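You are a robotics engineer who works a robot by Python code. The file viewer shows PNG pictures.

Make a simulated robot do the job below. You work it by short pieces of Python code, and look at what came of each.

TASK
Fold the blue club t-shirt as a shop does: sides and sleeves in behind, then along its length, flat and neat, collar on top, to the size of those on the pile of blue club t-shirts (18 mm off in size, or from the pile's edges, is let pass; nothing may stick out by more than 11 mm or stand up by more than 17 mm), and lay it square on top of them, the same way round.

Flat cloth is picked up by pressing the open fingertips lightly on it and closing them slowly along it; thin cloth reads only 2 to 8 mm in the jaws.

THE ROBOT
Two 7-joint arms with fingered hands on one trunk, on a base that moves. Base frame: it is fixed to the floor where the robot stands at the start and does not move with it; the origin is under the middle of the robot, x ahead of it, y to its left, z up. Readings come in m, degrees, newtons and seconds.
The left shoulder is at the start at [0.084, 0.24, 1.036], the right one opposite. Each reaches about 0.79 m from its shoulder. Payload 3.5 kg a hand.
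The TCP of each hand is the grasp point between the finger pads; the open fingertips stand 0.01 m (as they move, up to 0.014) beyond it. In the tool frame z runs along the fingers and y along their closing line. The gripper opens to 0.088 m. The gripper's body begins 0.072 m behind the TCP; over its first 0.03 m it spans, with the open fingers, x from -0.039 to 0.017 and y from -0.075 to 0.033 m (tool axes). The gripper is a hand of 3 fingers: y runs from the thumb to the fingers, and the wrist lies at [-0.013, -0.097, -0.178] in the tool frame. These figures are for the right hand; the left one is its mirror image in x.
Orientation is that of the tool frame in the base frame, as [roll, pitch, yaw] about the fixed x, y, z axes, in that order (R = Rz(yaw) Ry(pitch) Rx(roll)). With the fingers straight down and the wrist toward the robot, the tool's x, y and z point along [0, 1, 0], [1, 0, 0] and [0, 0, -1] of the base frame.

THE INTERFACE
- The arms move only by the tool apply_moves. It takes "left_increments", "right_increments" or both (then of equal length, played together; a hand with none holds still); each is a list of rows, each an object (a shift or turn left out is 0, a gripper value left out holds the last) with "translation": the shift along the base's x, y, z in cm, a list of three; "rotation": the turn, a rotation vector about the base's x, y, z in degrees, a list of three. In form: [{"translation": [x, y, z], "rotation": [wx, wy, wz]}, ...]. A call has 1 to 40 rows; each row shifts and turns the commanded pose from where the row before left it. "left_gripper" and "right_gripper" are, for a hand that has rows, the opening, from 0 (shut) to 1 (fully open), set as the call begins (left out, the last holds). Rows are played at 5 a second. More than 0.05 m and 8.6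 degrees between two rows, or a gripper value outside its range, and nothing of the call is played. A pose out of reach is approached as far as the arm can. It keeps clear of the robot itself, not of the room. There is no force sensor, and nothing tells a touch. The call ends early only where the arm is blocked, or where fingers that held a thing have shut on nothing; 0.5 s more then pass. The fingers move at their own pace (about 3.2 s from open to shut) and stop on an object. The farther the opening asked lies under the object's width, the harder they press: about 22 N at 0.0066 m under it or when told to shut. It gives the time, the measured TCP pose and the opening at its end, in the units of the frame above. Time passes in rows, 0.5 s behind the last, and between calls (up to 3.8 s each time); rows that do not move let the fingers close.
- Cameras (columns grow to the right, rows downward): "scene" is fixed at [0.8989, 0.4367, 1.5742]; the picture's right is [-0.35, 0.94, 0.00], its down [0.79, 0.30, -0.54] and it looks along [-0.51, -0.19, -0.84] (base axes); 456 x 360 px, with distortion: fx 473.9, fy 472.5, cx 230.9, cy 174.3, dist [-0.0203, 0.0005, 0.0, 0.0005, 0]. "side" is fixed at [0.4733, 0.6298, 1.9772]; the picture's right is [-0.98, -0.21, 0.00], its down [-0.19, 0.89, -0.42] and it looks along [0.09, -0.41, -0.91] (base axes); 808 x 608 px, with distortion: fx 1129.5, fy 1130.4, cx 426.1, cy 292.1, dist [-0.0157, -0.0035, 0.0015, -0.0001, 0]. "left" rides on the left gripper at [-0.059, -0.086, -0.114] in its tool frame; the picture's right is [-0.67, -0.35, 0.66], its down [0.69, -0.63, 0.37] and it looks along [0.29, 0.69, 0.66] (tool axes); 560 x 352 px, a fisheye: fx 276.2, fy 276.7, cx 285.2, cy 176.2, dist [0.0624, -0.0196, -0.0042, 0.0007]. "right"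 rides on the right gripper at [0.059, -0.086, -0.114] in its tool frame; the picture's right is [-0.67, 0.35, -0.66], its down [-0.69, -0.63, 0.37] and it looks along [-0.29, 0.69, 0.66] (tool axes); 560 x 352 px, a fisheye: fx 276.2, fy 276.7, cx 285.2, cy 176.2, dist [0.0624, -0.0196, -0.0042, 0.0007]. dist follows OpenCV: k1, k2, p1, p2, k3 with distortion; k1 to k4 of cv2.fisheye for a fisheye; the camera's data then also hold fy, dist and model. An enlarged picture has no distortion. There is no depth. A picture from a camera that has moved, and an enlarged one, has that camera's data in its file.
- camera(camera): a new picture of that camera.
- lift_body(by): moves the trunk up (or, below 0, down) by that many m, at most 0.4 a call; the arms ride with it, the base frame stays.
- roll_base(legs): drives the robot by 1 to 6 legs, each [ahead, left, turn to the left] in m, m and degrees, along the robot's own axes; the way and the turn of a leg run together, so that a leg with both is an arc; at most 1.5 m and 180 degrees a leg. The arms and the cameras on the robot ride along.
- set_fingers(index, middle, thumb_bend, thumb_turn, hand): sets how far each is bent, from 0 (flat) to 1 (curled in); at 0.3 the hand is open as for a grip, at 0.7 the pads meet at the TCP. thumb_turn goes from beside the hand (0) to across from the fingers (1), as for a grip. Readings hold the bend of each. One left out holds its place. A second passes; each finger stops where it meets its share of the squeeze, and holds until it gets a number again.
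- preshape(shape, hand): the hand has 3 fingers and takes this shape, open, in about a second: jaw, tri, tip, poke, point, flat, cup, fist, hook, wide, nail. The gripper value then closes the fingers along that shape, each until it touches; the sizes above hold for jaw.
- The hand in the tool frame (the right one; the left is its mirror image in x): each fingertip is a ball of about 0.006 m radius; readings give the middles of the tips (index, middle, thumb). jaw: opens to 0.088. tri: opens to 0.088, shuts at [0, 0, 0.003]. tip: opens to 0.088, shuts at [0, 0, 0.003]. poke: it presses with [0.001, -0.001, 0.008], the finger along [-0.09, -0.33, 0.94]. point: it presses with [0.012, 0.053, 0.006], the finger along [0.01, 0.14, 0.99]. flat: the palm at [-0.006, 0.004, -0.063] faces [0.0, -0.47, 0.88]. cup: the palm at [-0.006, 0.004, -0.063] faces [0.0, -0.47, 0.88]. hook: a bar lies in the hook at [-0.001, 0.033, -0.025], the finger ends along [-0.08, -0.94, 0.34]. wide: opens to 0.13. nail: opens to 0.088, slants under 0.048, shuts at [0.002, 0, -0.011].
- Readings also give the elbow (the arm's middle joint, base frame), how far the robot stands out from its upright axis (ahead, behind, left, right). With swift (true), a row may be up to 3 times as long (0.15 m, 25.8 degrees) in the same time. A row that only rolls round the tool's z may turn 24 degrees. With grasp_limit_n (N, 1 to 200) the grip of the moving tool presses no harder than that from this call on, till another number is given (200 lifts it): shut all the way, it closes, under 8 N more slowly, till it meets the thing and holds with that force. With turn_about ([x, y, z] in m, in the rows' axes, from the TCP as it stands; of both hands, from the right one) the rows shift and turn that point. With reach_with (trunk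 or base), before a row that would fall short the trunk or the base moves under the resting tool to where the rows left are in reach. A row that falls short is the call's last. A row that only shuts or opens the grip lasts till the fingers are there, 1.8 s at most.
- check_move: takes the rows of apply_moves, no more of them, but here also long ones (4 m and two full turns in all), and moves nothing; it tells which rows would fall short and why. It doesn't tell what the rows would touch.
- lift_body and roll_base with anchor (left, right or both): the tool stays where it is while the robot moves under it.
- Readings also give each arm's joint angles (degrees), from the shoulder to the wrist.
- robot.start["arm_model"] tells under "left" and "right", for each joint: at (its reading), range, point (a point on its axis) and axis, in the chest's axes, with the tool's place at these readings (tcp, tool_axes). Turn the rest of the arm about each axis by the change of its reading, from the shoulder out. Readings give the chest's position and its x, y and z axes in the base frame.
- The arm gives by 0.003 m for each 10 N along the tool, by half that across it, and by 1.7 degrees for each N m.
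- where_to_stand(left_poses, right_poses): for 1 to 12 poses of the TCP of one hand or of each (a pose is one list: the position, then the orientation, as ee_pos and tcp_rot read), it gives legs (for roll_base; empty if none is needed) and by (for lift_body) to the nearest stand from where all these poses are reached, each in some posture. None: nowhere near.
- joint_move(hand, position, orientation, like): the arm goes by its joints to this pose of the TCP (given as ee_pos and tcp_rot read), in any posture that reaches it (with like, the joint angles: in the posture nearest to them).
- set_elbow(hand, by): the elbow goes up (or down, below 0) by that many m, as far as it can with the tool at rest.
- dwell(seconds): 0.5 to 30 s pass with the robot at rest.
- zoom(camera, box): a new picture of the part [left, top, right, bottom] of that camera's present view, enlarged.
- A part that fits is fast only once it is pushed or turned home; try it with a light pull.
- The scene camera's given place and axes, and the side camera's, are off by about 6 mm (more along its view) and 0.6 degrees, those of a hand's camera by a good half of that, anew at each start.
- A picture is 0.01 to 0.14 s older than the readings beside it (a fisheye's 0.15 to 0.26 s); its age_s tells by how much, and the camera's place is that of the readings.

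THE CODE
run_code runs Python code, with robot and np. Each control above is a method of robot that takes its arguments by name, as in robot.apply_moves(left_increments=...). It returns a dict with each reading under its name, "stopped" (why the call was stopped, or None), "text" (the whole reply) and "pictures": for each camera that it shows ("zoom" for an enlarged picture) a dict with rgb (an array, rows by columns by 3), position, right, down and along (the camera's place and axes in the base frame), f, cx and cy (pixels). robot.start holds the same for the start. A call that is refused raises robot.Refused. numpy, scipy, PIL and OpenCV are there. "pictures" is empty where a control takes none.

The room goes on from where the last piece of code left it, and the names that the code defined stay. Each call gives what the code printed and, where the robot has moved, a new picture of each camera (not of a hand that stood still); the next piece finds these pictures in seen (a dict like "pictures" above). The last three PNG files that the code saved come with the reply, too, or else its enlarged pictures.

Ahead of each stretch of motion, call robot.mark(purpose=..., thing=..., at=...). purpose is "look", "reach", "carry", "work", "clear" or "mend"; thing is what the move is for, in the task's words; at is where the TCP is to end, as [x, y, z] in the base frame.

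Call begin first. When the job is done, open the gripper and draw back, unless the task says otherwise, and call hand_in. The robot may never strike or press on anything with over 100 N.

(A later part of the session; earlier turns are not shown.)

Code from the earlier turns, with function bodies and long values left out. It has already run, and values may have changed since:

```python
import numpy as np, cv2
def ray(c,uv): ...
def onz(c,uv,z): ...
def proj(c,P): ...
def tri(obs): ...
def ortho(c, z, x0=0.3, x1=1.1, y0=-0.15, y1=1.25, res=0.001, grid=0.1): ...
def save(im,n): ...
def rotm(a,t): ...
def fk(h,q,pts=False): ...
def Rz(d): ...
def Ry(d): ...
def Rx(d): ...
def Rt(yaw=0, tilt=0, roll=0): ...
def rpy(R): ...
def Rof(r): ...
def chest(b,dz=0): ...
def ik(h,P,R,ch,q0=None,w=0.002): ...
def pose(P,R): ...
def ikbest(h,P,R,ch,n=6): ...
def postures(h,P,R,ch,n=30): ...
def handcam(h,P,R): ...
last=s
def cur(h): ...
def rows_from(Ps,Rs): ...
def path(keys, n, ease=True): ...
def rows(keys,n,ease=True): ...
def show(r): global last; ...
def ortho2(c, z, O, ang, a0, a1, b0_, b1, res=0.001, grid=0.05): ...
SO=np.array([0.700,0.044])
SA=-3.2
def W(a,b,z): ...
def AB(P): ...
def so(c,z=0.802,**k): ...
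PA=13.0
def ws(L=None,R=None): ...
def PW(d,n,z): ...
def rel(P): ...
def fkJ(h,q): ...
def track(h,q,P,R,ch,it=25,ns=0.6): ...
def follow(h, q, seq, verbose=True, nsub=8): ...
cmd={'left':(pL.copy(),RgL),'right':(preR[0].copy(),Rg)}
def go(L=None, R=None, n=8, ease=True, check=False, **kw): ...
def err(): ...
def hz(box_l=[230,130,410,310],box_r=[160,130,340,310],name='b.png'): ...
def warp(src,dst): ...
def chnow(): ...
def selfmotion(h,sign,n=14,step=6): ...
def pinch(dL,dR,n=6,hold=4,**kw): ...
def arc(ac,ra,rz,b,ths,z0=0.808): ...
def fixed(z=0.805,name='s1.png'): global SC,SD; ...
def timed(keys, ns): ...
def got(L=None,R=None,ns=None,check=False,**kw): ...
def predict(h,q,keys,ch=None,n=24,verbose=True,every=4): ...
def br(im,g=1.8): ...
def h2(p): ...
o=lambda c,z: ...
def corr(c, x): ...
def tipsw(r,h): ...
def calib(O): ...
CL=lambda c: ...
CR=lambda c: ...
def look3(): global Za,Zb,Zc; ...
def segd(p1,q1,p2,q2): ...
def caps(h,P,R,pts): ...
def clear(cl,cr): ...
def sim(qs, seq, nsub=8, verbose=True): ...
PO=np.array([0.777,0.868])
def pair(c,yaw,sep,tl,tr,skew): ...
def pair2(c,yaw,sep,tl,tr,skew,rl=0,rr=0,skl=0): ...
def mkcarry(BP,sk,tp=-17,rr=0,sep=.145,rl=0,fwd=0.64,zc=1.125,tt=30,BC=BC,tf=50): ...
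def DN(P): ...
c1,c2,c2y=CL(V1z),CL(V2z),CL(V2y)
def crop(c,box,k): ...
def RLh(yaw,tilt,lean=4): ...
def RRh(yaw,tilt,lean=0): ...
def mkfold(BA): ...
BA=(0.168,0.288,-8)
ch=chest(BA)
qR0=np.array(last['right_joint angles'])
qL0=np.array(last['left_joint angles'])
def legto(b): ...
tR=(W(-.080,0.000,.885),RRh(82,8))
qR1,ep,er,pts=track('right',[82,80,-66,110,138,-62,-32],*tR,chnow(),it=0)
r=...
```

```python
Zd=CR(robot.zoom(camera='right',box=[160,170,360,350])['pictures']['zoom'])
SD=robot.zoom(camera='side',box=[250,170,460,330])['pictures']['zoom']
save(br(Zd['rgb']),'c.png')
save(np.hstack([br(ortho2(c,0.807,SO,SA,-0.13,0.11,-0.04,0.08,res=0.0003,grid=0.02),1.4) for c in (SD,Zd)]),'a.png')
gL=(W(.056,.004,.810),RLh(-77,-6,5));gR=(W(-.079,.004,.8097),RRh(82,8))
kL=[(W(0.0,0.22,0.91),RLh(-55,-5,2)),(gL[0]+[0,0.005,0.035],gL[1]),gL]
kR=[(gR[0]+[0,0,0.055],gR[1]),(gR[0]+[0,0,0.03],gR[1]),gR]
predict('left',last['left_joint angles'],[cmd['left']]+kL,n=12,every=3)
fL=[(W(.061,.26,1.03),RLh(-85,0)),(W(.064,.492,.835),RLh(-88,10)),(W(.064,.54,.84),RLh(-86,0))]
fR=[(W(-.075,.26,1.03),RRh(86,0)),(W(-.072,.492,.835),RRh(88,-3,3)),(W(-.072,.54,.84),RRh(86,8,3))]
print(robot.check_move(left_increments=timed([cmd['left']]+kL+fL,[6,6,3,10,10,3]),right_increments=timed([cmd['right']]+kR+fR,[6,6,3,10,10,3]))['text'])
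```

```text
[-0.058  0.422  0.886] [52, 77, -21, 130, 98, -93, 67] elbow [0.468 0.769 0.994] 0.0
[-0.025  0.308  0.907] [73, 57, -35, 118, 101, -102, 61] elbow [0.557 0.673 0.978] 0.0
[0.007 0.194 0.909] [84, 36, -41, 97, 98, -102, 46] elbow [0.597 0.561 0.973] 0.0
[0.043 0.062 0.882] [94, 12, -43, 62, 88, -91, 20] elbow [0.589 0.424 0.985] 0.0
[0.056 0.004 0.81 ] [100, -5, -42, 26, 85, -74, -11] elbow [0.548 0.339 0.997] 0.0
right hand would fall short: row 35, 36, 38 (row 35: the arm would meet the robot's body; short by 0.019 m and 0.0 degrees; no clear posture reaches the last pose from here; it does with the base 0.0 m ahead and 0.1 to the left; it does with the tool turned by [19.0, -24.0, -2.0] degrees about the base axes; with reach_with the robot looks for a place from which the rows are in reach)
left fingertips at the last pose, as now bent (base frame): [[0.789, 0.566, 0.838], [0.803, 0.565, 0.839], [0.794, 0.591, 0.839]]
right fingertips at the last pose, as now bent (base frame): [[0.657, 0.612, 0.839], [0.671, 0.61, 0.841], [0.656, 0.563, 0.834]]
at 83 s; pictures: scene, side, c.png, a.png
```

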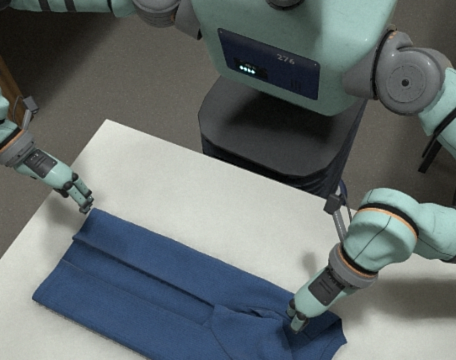

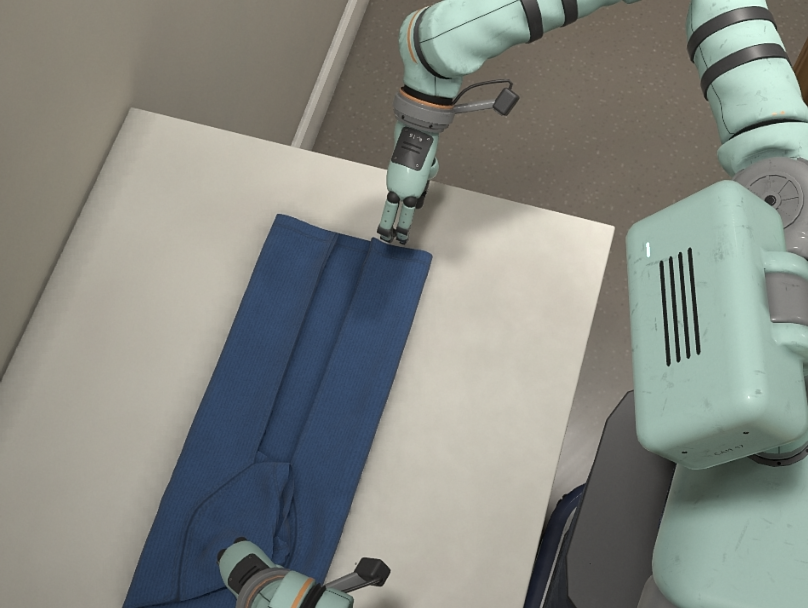

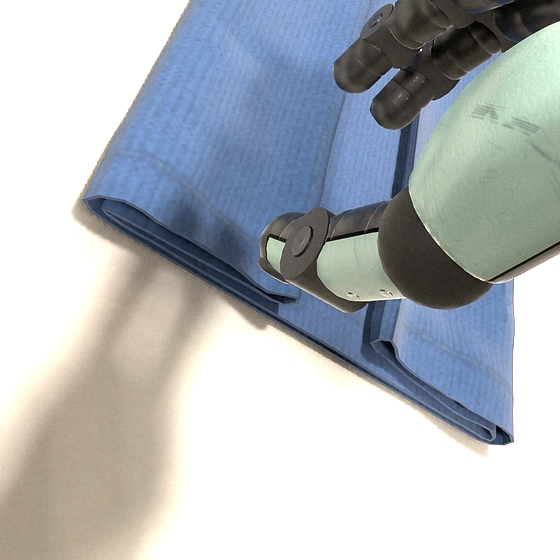

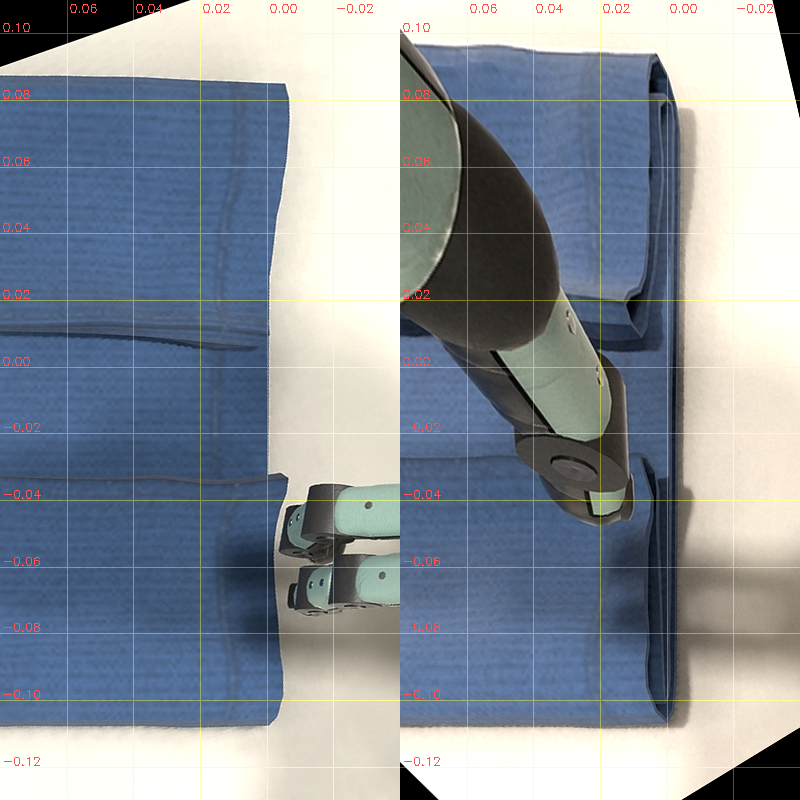

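```python
gL=(W(.057,.006,.8105),RLh(-78,-6,5));gR=(W(-.079,.006,.8100),RRh(84,8))
kL=[(W(0.0,0.22,0.91),RLh(-55,-5,2)),(gL[0]+[0,0.005,0.035],gL[1]),gL]
kR=[(gR[0]+[0,0,0.055],gR[1]),(gR[0]+[0,0,0.03],gR[1]),gR]
t=robot.check_move(left_increments=timed([cmd['left']]+kL,[7,7,4]),right_increments=timed([cmd['right']]+kR,[7,7,4]))['text'];print(t)
if t.startswith('every'):
    r=got(L=kL,R=kR,ns=[7,7,4],left_gripper=0.42,right_gripper=0.42)
    Lz2,Rz2=hz();fixed(0.807)
```

```text
every row is in reach
left fingertips at the last pose, as now bent (base frame): [[0.754, 0.033, 0.807], [0.768, 0.034, 0.808], [0.755, 0.058, 0.81]]
right fingertips at the last pose, as now bent (base frame): [[0.62, 0.079, 0.809], [0.635, 0.077, 0.81], [0.618, 0.03, 0.805]]
t 86.6 stopped None
left [0.7576, 0.042, 0.8125] [-175.4, -5.0, 9.1] w 0.037 bend [0.54, 0.53, 0.52, 1.0] q [102.4, -4.6, -48.9, 23.6, 93.2, -71.2, -13.0] el [0.545, 0.337, 1.009]
right [0.6209, 0.0536, 0.8137] [172.2, -0.2, 170.6] w 0.0372 bend [0.53, 0.53, 0.52, 1.0] q [72.1, 79.3, -62.8, 108.5, 139.2, -58.2, -42.8] el [0.376, -0.221, 1.032]
base [0.1599, 0.3002, -7.3] chest [0.2164, 0.2913, 1.0414] trunk [-0.127, 0.327]
  left ab [0.0576 0.0012 0.8125] meas-cmd mm [ 0.4 -4.8  2. ] rot [-0.3 -0.2  0.2] tips z [0.8076 0.8086 0.8122]
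  right ab [-0.0795  0.0052  0.8137] meas-cmd mm [-0.6 -0.8  3.7] rot [-0.2  0.2 -0.2] tips z [0.8126 0.8134 0.8083]
at 87 s; pictures: scene, right, left, side, b.png, s1.png
```

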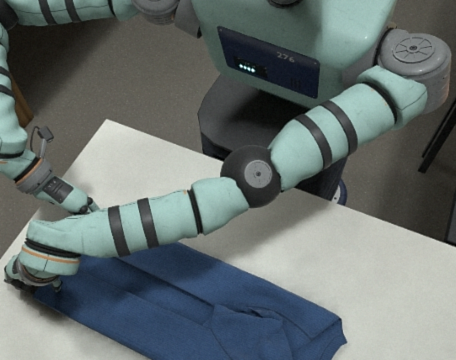

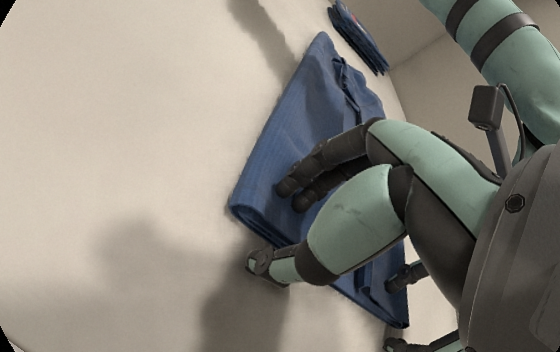

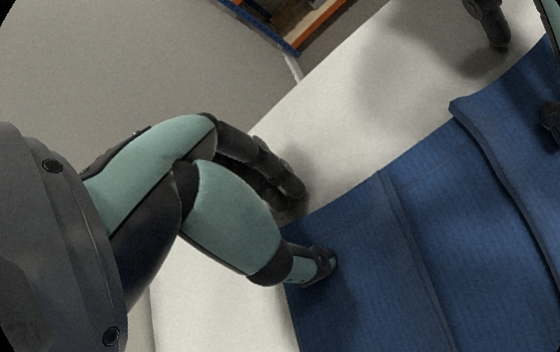

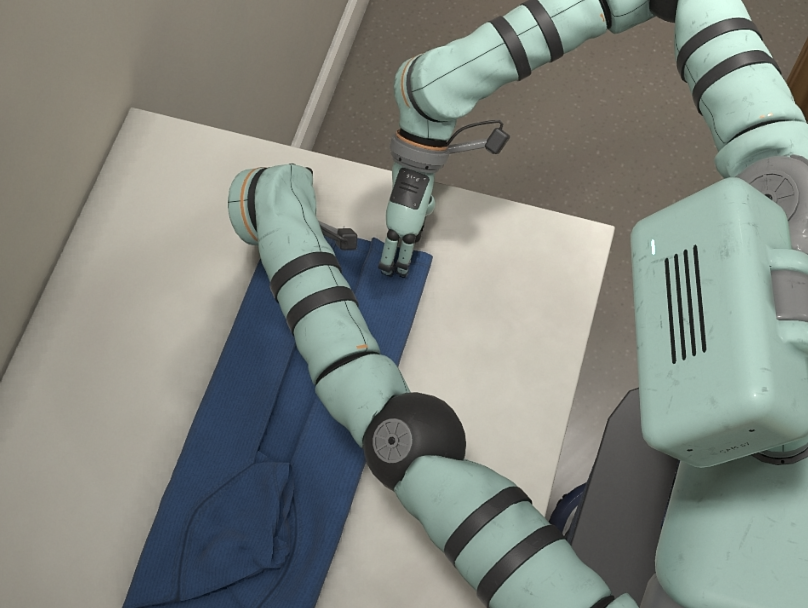

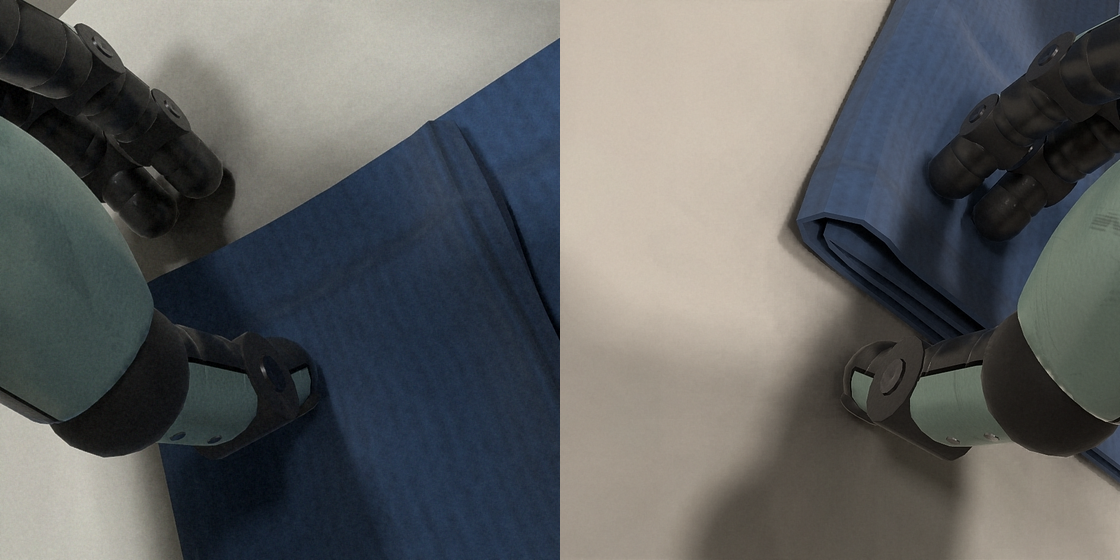

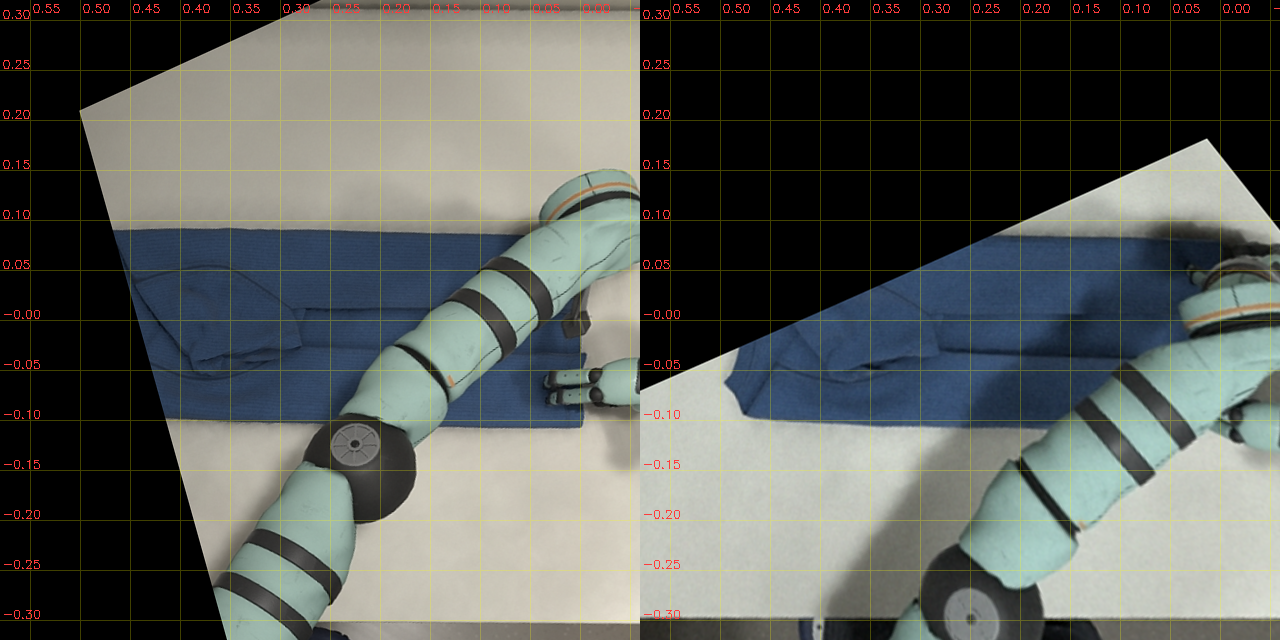

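```python
robot.mark(purpose='work',thing='pinch the hem corners of the blue club t-shirt',at=W(-.077,.025,.812).tolist())
eL=-Rz(SA-78)[:,0];eR=Rz(SA+84)[:,0]
pL_=(cmd['left'][0]+0.020*eL+[0,0,0.0],RLh(-78,-12,5));pR_=(cmd['right'][0]+0.019*eR+[0,0,0.0015],RRh(84,14))
r=got(L=[pL_,pL_],R=[pR_,pR_],ns=[6,3],left_gripper=0.0,right_gripper=0.0,grasp_limit_n=14)
a,b=hz(name='a.png')
robot.mark(purpose='work',thing='fold the blue club t-shirt along its length',at=W(-.072,.492,.835).tolist())
r=go(L=[(W(.054,.034,.84),RLh(-79,-10,5)),(W(.055,.062,.885),RLh(-80,-8,5))],R=[(W(-.077,.031,.84),RRh(84,11)),(W(-.077,.058,.885),RRh(85,8))],n=6)
Lz2,Rz2=hz([250,60,540,350],[60,60,350,350])
```

```text
t 89.0 stopped None
left [0.7546, 0.0619, 0.8117] [-169.2, -4.8, 9.1] w 0.0 bend [0.7, 0.71, 0.7, 1.0] q [104.2, -2.6, -57.1, 25.6, 99.9, -76.6, -7.8] el [0.55, 0.342, 1.016]
right [0.6248, 0.0723, 0.8142] [166.2, 0.1, 170.7] w 0.0 bend [0.7, 0.71, 0.69, 1.0] q [68.7, 77.5, -60.0, 108.1, 142.3, -54.7, -47.8] el [0.377, -0.22, 1.018]
base [0.1599, 0.3003, -7.3] chest [0.2172, 0.2909, 1.041] trunk [-0.127, 0.327]
  left ab [0.0535 0.0209 0.8117] meas-cmd mm [ 0.4 -4.7  1.2] rot [-0.2  0.1  0.2] tips z [0.8068 0.8083 0.8103]
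  right ab [-0.0767  0.0241  0.8142] meas-cmd mm [ 0.3 -0.9  2.7] rot [-0.2 -0.1 -0.1] tips z [0.811 0.811 0.809]
t 92.1 stopped None
left [0.7584, 0.1014, 0.8855] [-172.7, -5.2, 7.0] w 0.0 bend [0.7, 0.7, 0.7, 1.0] q [103.9, 14.4, -58.5, 51.8, 106.5, -82.7, 3.0] el [0.591, 0.4179, 1.0379]
right [0.6265, 0.107, 0.8846] [171.8, 0.1, 171.7] w 0.0 bend [0.7, 0.71, 0.7, 1.0] q [83.3, 76.3, -62.0, 112.2, 138.3, -61.5, -27.7] el [0.404, -0.206, 1.056]
base [0.1599, 0.3003, -7.3] chest [0.2187, 0.2912, 1.0412] trunk [-0.127, 0.327]
  left ab [0.0551 0.0606 0.8855] meas-cmd mm [ 0.  -1.4  0.5] rot [ 0.2 -0.3  0.2] tips z [0.8822 0.8804 0.8826]
  right ab [-0.0769  0.0588  0.8846] meas-cmd mm [ 0.1  0.8 -0.4] rot [ 0.2 -0.1 -0.1] tips z [0.8825 0.8812 0.8797]
at 92 s; pictures: scene, right, left, side, a.png, b.png
```

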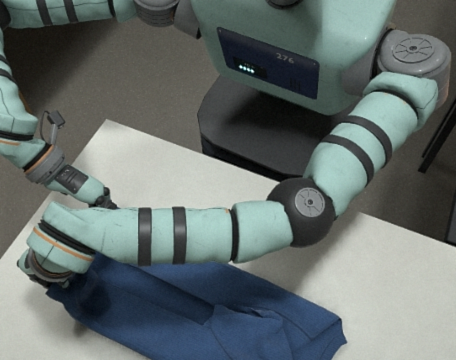

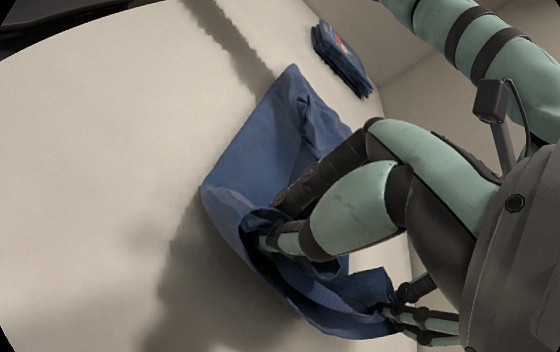

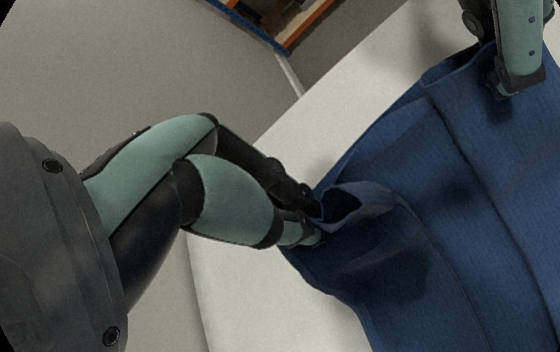

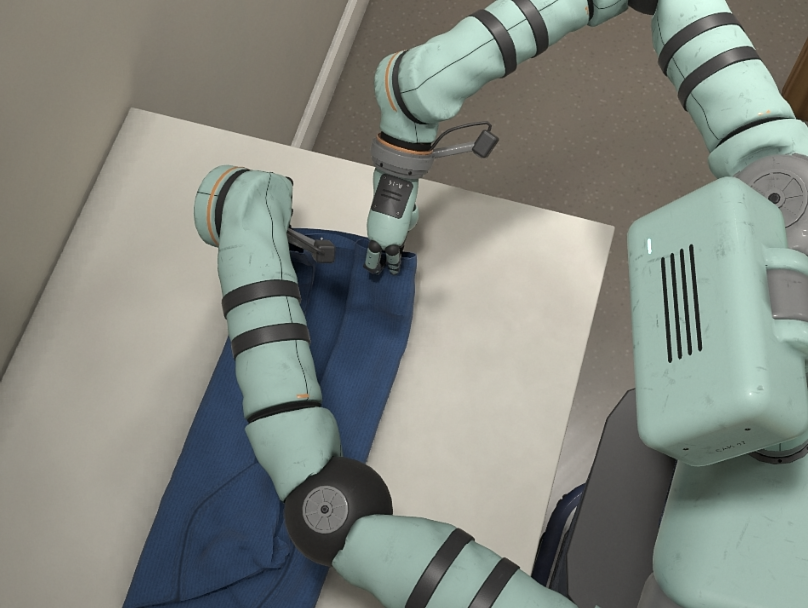

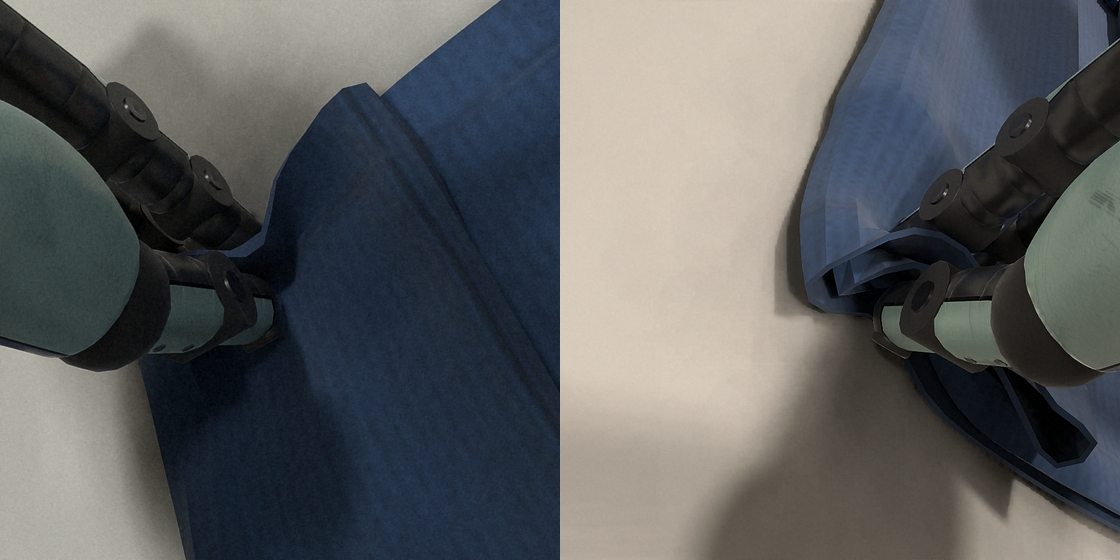

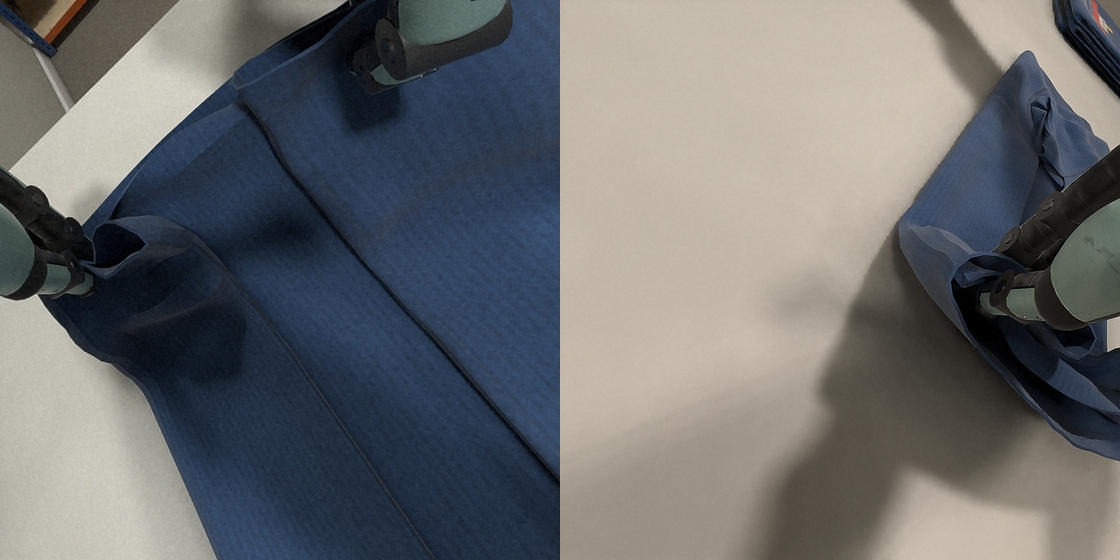

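```python
Zd=robot.zoom(camera='right',box=[180,150,440,352])['pictures']['zoom']
Zb=robot.zoom(camera='scene',box=[20,180,200,330])['pictures']['zoom']
Za=robot.zoom(camera='side',box=[260,190,460,350])['pictures']['zoom']
save(br(Zd['rgb'],2.2),'c.png');save(cv2.resize(br(Zb['rgb']),None,fx=2,fy=2,interpolation=cv2.INTER_CUBIC),'b.png');save(br(Za['rgb']),'a.png')
```

```text
at 92 s; pictures: c.png, b.png, a.png
```

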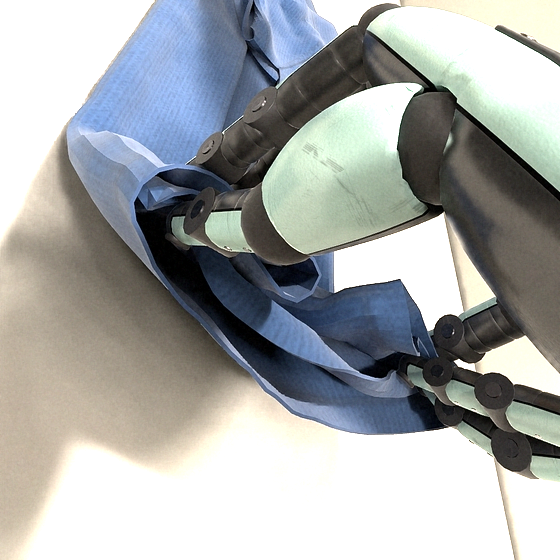

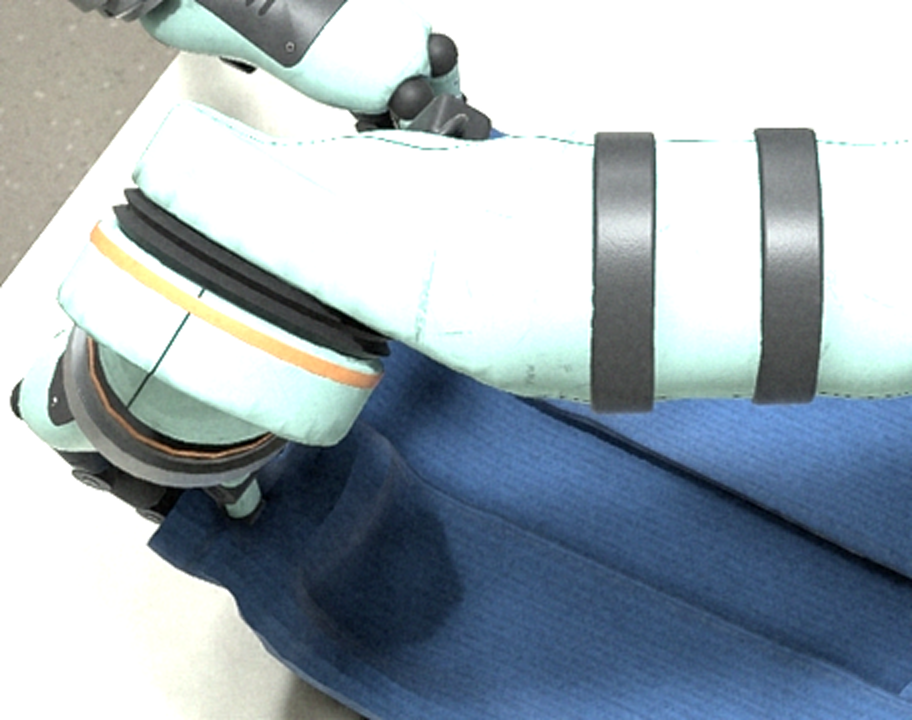

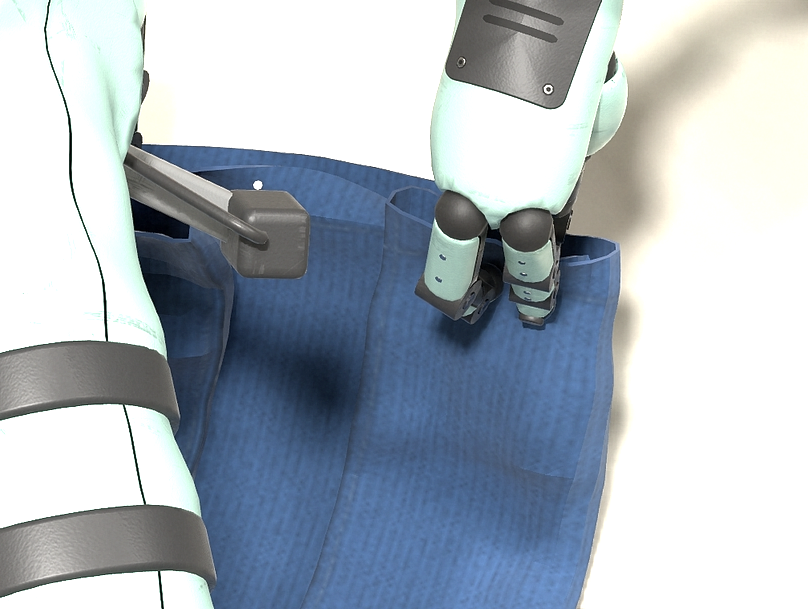

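```python
Bn=tuple(last['robot x, y, heading']);BB=(0.162,0.435,-2)
apexL=(W(.060,.262,1.030),RLh(-86,0,3));apexR=(W(-.075,.262,1.030),RRh(87,0))
endL=(W(.063,.490,.838),RLh(-92,22,2));endR=(W(-.072,.490,.838),RRh(90,-20,2))
sim({'left':last['left_joint angles'],'right':last['right_joint angles']},[('now',cmd['left'],cmd['right'],Bn,0),('apex',apexL,apexR,Bn,0),('rolled',apexL,apexR,BB,0),('end',endL,endR,BB,0),
 ('sweep',(W(.063,.545,.84),RLh(-90,8,2)),(W(-.072,.545,.84),RRh(90,-4,2)),BB,0)]);
```

```text
now       gap 51 l [104, 13, -58, 50, 107, -82, 2] e0 m36 el[0.59, 0.42, 1.04] zmin1.04 | r [83, 76, -62, 111, 139, -62, -29] e0 m25 el[0.41, -0.2, 1.05] zmin1.05
apex      gap 52 l [101, 47, -46, 72, 135, -102, -1] e0 m29 el[0.6, 0.59, 1.08] zmin1.04 | r [119, 44, -70, 93, 139, -75, 5] e0 m25 el[0.52, -0.04, 1.15] zmin1.06
rolled    gap 61 l [117, 15, -49, 36, 127, -97, -11] e0 m30 el[0.57, 0.58, 1.11] zmin1.08 | r [109, 74, -65, 106, 149, -81, -4] e0 m15 el[0.47, -0.01, 1.14] zmin1.14
end       gap 62 l [71, 41, -32, 63, 139, -93, -44] e0 m25 el[0.55, 0.78, 0.93] zmin0.93 | r [113, 21, -85, 79, 120, -75, 12] e0 m21 el[0.57, 0.24, 1.08] zmin1.08
sweep     gap 65 l [74, 48, -36, 67, 135, -97, -37] e0 m25 el[0.54, 0.81, 0.96] zmin0.93 | r [107, 20, -79, 78, 111, -61, 6] e0 m43 el[0.58, 0.23, 1.05] zmin1.05
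at 92 s; pictures: none, as the robot has not moved
```

```python
kL=[(W(.057,.15,.958),RLh(-83,-4,4)),apexL];kR=[(W(-.076,.148,.958),RRh(86,4)),apexR]
t=robot.check_move(left_increments=rows([cmd['left']]+kL,12),right_increments=rows([cmd['right']]+kR,12))['text'];print(t)
if t.startswith('every'):
    r=go(L=kL,R=kR,n=12);fixed(0.807)
```

```text
every row is in reach
left fingertips at the last pose, as now bent (base frame): [[0.766, 0.3, 1.027], [0.782, 0.299, 1.025], [0.774, 0.308, 1.026]]
right fingertips at the last pose, as now bent (base frame): [[0.635, 0.312, 1.027], [0.651, 0.31, 1.026], [0.639, 0.299, 1.026]]
t 95.9 stopped None
left [0.7735, 0.301, 1.0306] [-180.0, -3.0, 0.9] w 0.0 bend [0.7, 0.7, 0.7, 1.0] q [101.3, 47.3, -44.8, 73.0, 134.8, -102.7, -0.1] el [0.598, 0.587, 1.081]
right [0.6401, 0.3114, 1.0295] [-179.9, 0.0, 173.6] w 0.0 bend [0.7, 0.71, 0.7, 1.0] q [119.5, 43.9, -69.5, 92.5, 138.6, -74.8, 6.3] el [0.516, -0.041, 1.155]
base [0.1599, 0.3003, -7.3] chest [0.2189, 0.293, 1.0416] trunk [-0.127, 0.327]
  left ab [0.059  0.2607 1.0306] meas-cmd mm [-1.  -1.2  0.6] rot [ 0.2 -0.   0.1] tips z [1.0277 1.0253 1.0268]
  right ab [-0.0747  0.2636  1.0295] meas-cmd mm [ 0.4  1.6 -0.5] rot [-0.1  0.  -0.2] tips z [1.0272 1.0259 1.0261]
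at 97 s; pictures: scene, right, left, side, s1.png
```

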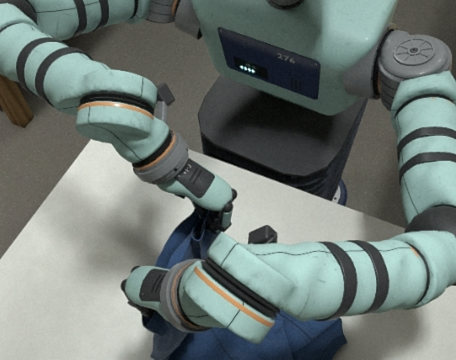

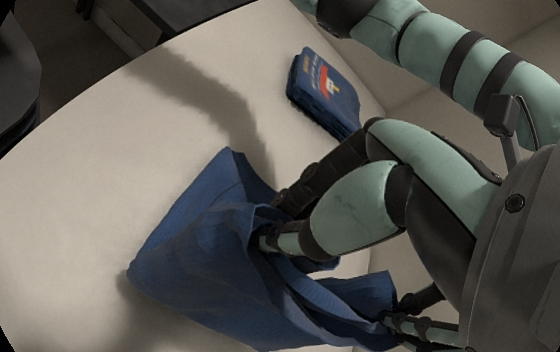

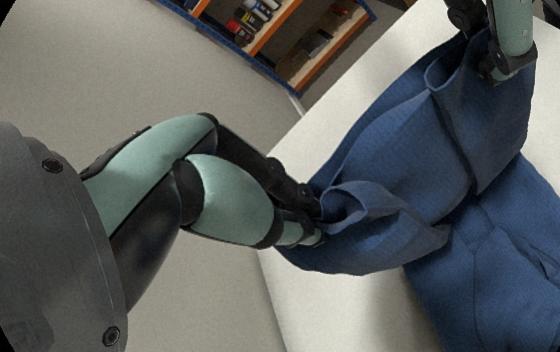

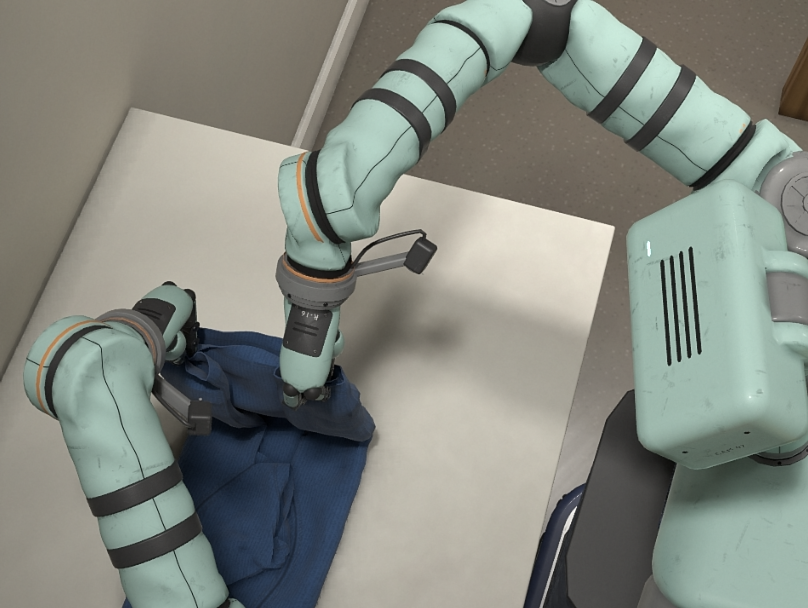

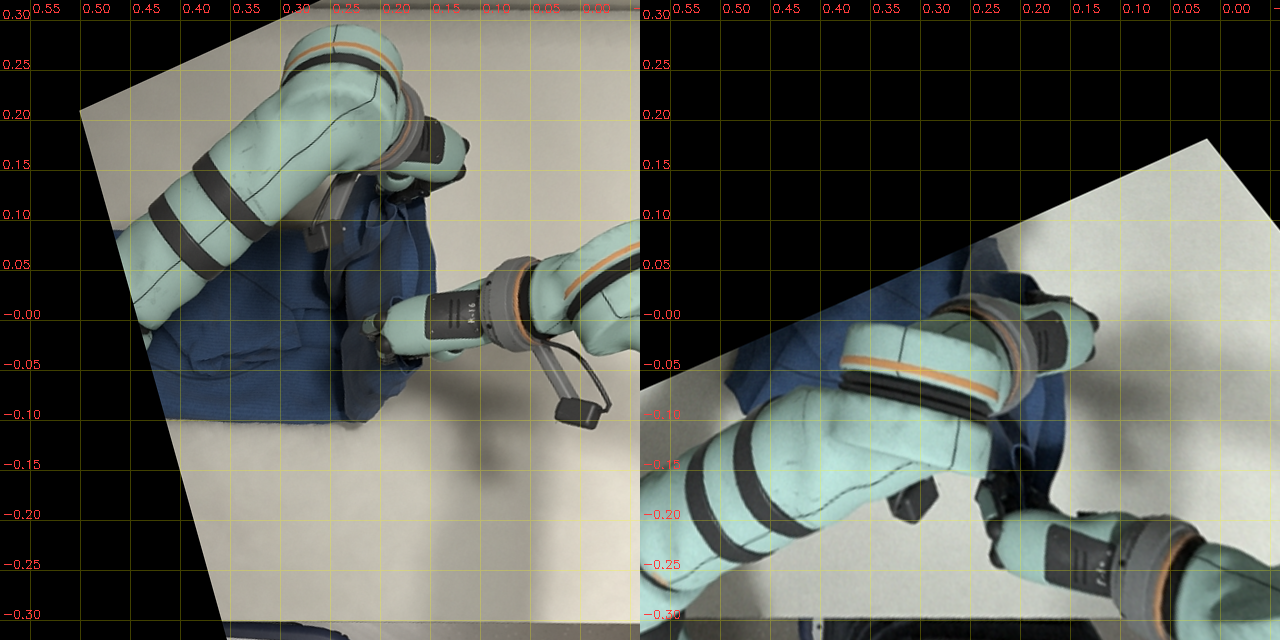

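```python
V3=CR(robot.zoom(camera='right',box=[270,35,380,145])['pictures']['zoom'])
V3s=CR(robot.zoom(camera='right',box=[60,0,280,100])['pictures']['zoom'])
BB=(0.162,0.422,-2)
r=robot.roll_base(legs=[legto(BB)],anchor='both');show(r);err()
save(np.hstack([br(ortho2(c2y,0.856,PO,PA,-0.16,0.16,-0.15,0.15,res=0.0005,grid=0.02),1.5),br(ortho2(V3,0.856,PO,PA,-0.16,0.16,-0.15,0.15,res=0.0005,grid=0.02),1.5)]),'p3.png')
save(br(V3s['rgb']),'c.png')
predict('left',last['left_joint angles'],[cmd['left'],endL,(W(.063,.545,.84),RLh(-90,8,2))],n=12,every=3);
```

```text
t 100.7 stopped None
left [0.7734, 0.3011, 1.0306] [179.7, -3.3, 1.0] w 0.0 bend [0.7, 0.7, 0.7, 1.0] q [114.6, 18.1, -47.4, 42.7, 126.1, -98.0, -7.9] el [0.575, 0.583, 1.106]
right [0.6392, 0.3121, 1.0302] [179.9, 0.1, 173.8] w 0.0 bend [0.7, 0.71, 0.7, 1.0] q [110.6, 71.6, -65.1, 106.3, 147.4, -80.2, -1.0] el [0.479, -0.016, 1.141]
base [0.1606, 0.4188, -1.6] chest [0.2196, 0.4195, 1.0415] trunk [-0.128, 0.327]
  left ab [0.0589 0.2608 1.0306] meas-cmd mm [-1.1 -1.1  0.6] rot [-0.1 -0.3  0.2] tips z [1.0276 1.0254 1.0268]
  right ab [-0.0757  0.2643  1.0302] meas-cmd mm [-0.5  2.3  0.2] rot [ 0.1 -0.1  0. ] tips z [1.0279 1.0266 1.0268]
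[0.06  0.262 1.03 ] [115, 17, -47, 40, 127, -99, -9] elbow [0.576 0.578 1.105] 0.0
[0.061 0.339 0.932] [93, 31, -43, 65, 124, -90, -17] elbow [0.585 0.681 1.011] 0.0
[0.062 0.412 0.866] [78, 37, -37, 68, 128, -88, -31] elbow [0.561 0.736 0.953] 0.0
[0.063 0.481 0.838] [71, 41, -31, 62, 139, -95, -43] elbow [0.542 0.767 0.932] 0.0
[0.063 0.545 0.84 ] [73, 48, -34, 65, 135, -100, -38] elbow [0.538 0.794 0.958] 0.0
at 101 s; pictures: scene, side, p3.png, c.png
```

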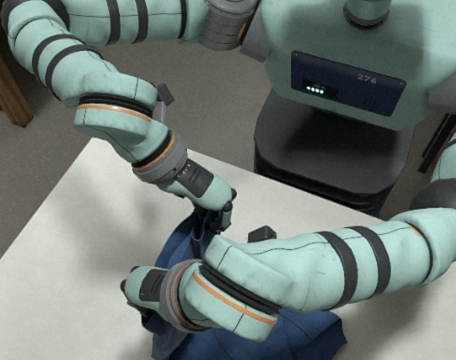

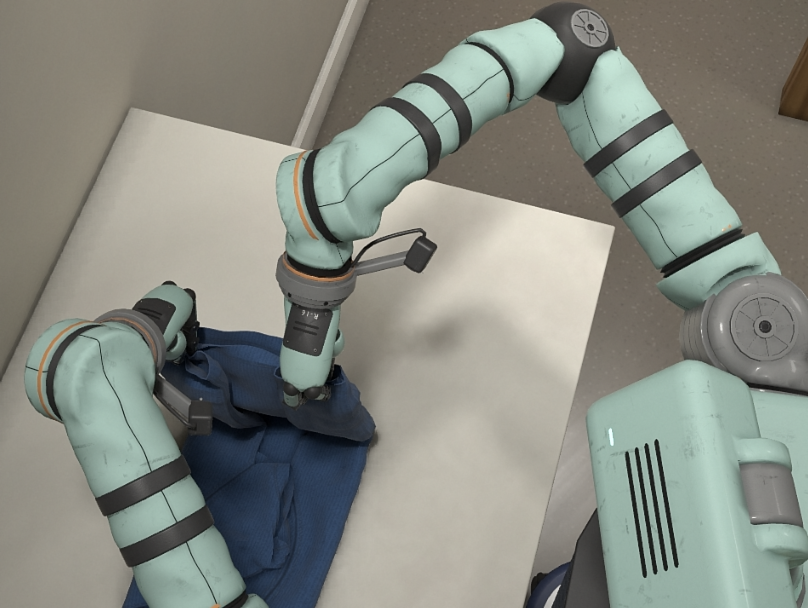

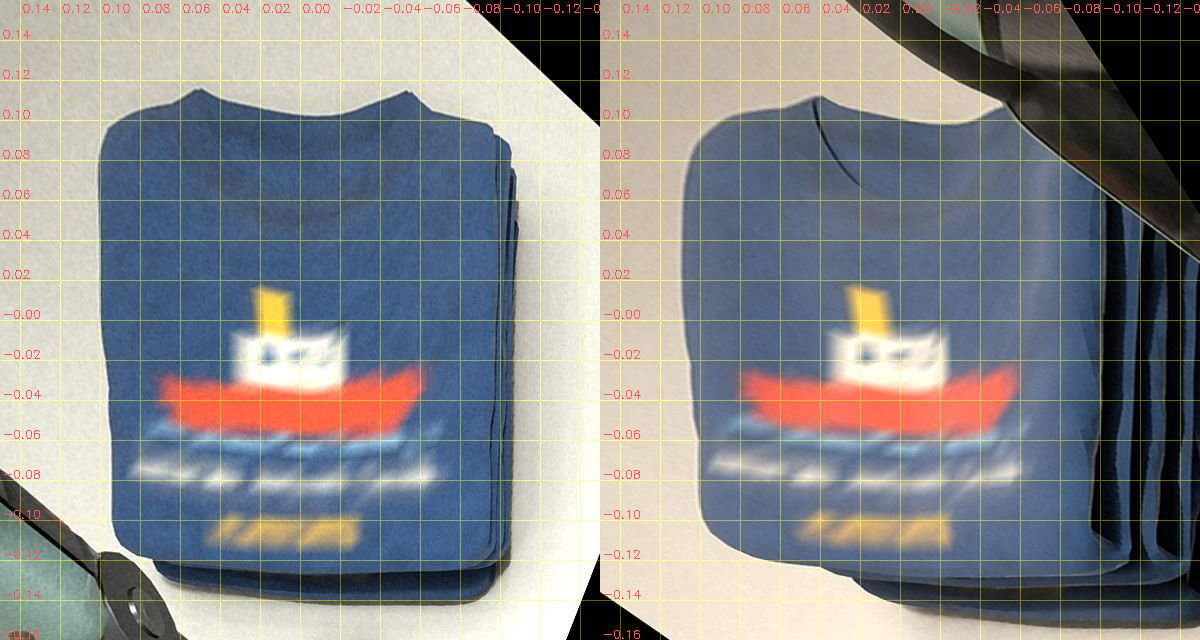

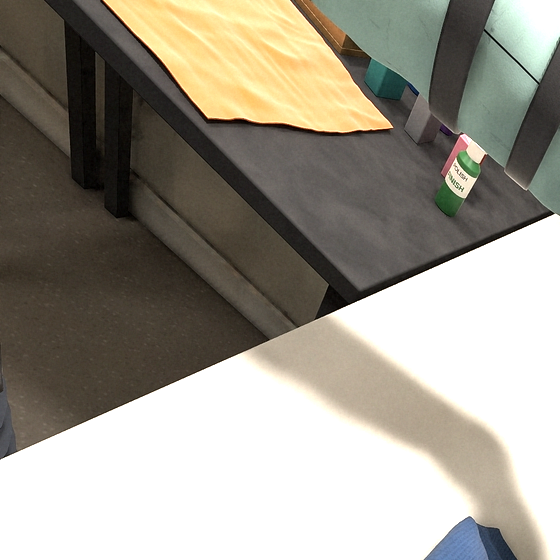

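```python
kL=[(W(.061,.345,.982),RLh(-88,6,3)),(W(.062,.435,.895),RLh(-90,14,2))];kR=[(W(-.074,.343,.982),RRh(88,-6)),(W(-.073,.433,.895),RRh(89,-14,1))]
t=robot.check_move(left_increments=timed([cmd['left']]+kL+[endL],[6,6,4]),right_increments=timed([cmd['right']]+kR+[endR],[6,6,4]))['text'];print(t)
if t.startswith('every'):
    r=go(L=kL,R=kR,n=13);fixed(0.812)
    Lz2,Rz2=hz([270,60,560,350],[60,60,350,350])
```

```text
every row is in reach
left fingertips at the last pose, as now bent (base frame): [[0.781, 0.528, 0.835], [0.797, 0.525, 0.834], [0.79, 0.535, 0.832]]
right fingertips at the last pose, as now bent (base frame): [[0.65, 0.54, 0.834], [0.666, 0.538, 0.834], [0.655, 0.527, 0.838]]
t 106.0 stopped None
left [0.7849, 0.4752, 0.8949] [166.0, -2.2, -2.7] w 0.0 bend [0.7, 0.7, 0.7, 1.0] q [79.2, 40.6, -34.0, 71.3, 130.5, -92.5, -26.8] el [0.559, 0.755, 0.964]
right [0.6507, 0.4816, 0.8954] [-166.2, 1.1, 175.8] w 0.0 bend [0.7, 0.71, 0.7, 1.0] q [114.2, 34.6, -80.2, 91.4, 123.8, -73.7, 12.8] el [0.567, 0.154, 1.11]
base [0.1607, 0.4186, -1.6] chest [0.2208, 0.4203, 1.0405] trunk [-0.128, 0.327]
  left ab [0.0607 0.4353 0.8949] meas-cmd mm [-1.3  0.3 -0.1] rot [-0.  -0.2  0.5] tips z [0.8923 0.8901 0.8895]
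  right ab [-0.0737  0.4342  0.8954] meas-cmd mm [-0.6  1.2  0.4] rot [ 0.2 -0.1  0. ] tips z [0.8927 0.8919 0.8933]
at 106 s; pictures: scene, right, left, side, s1.png, b.png
```

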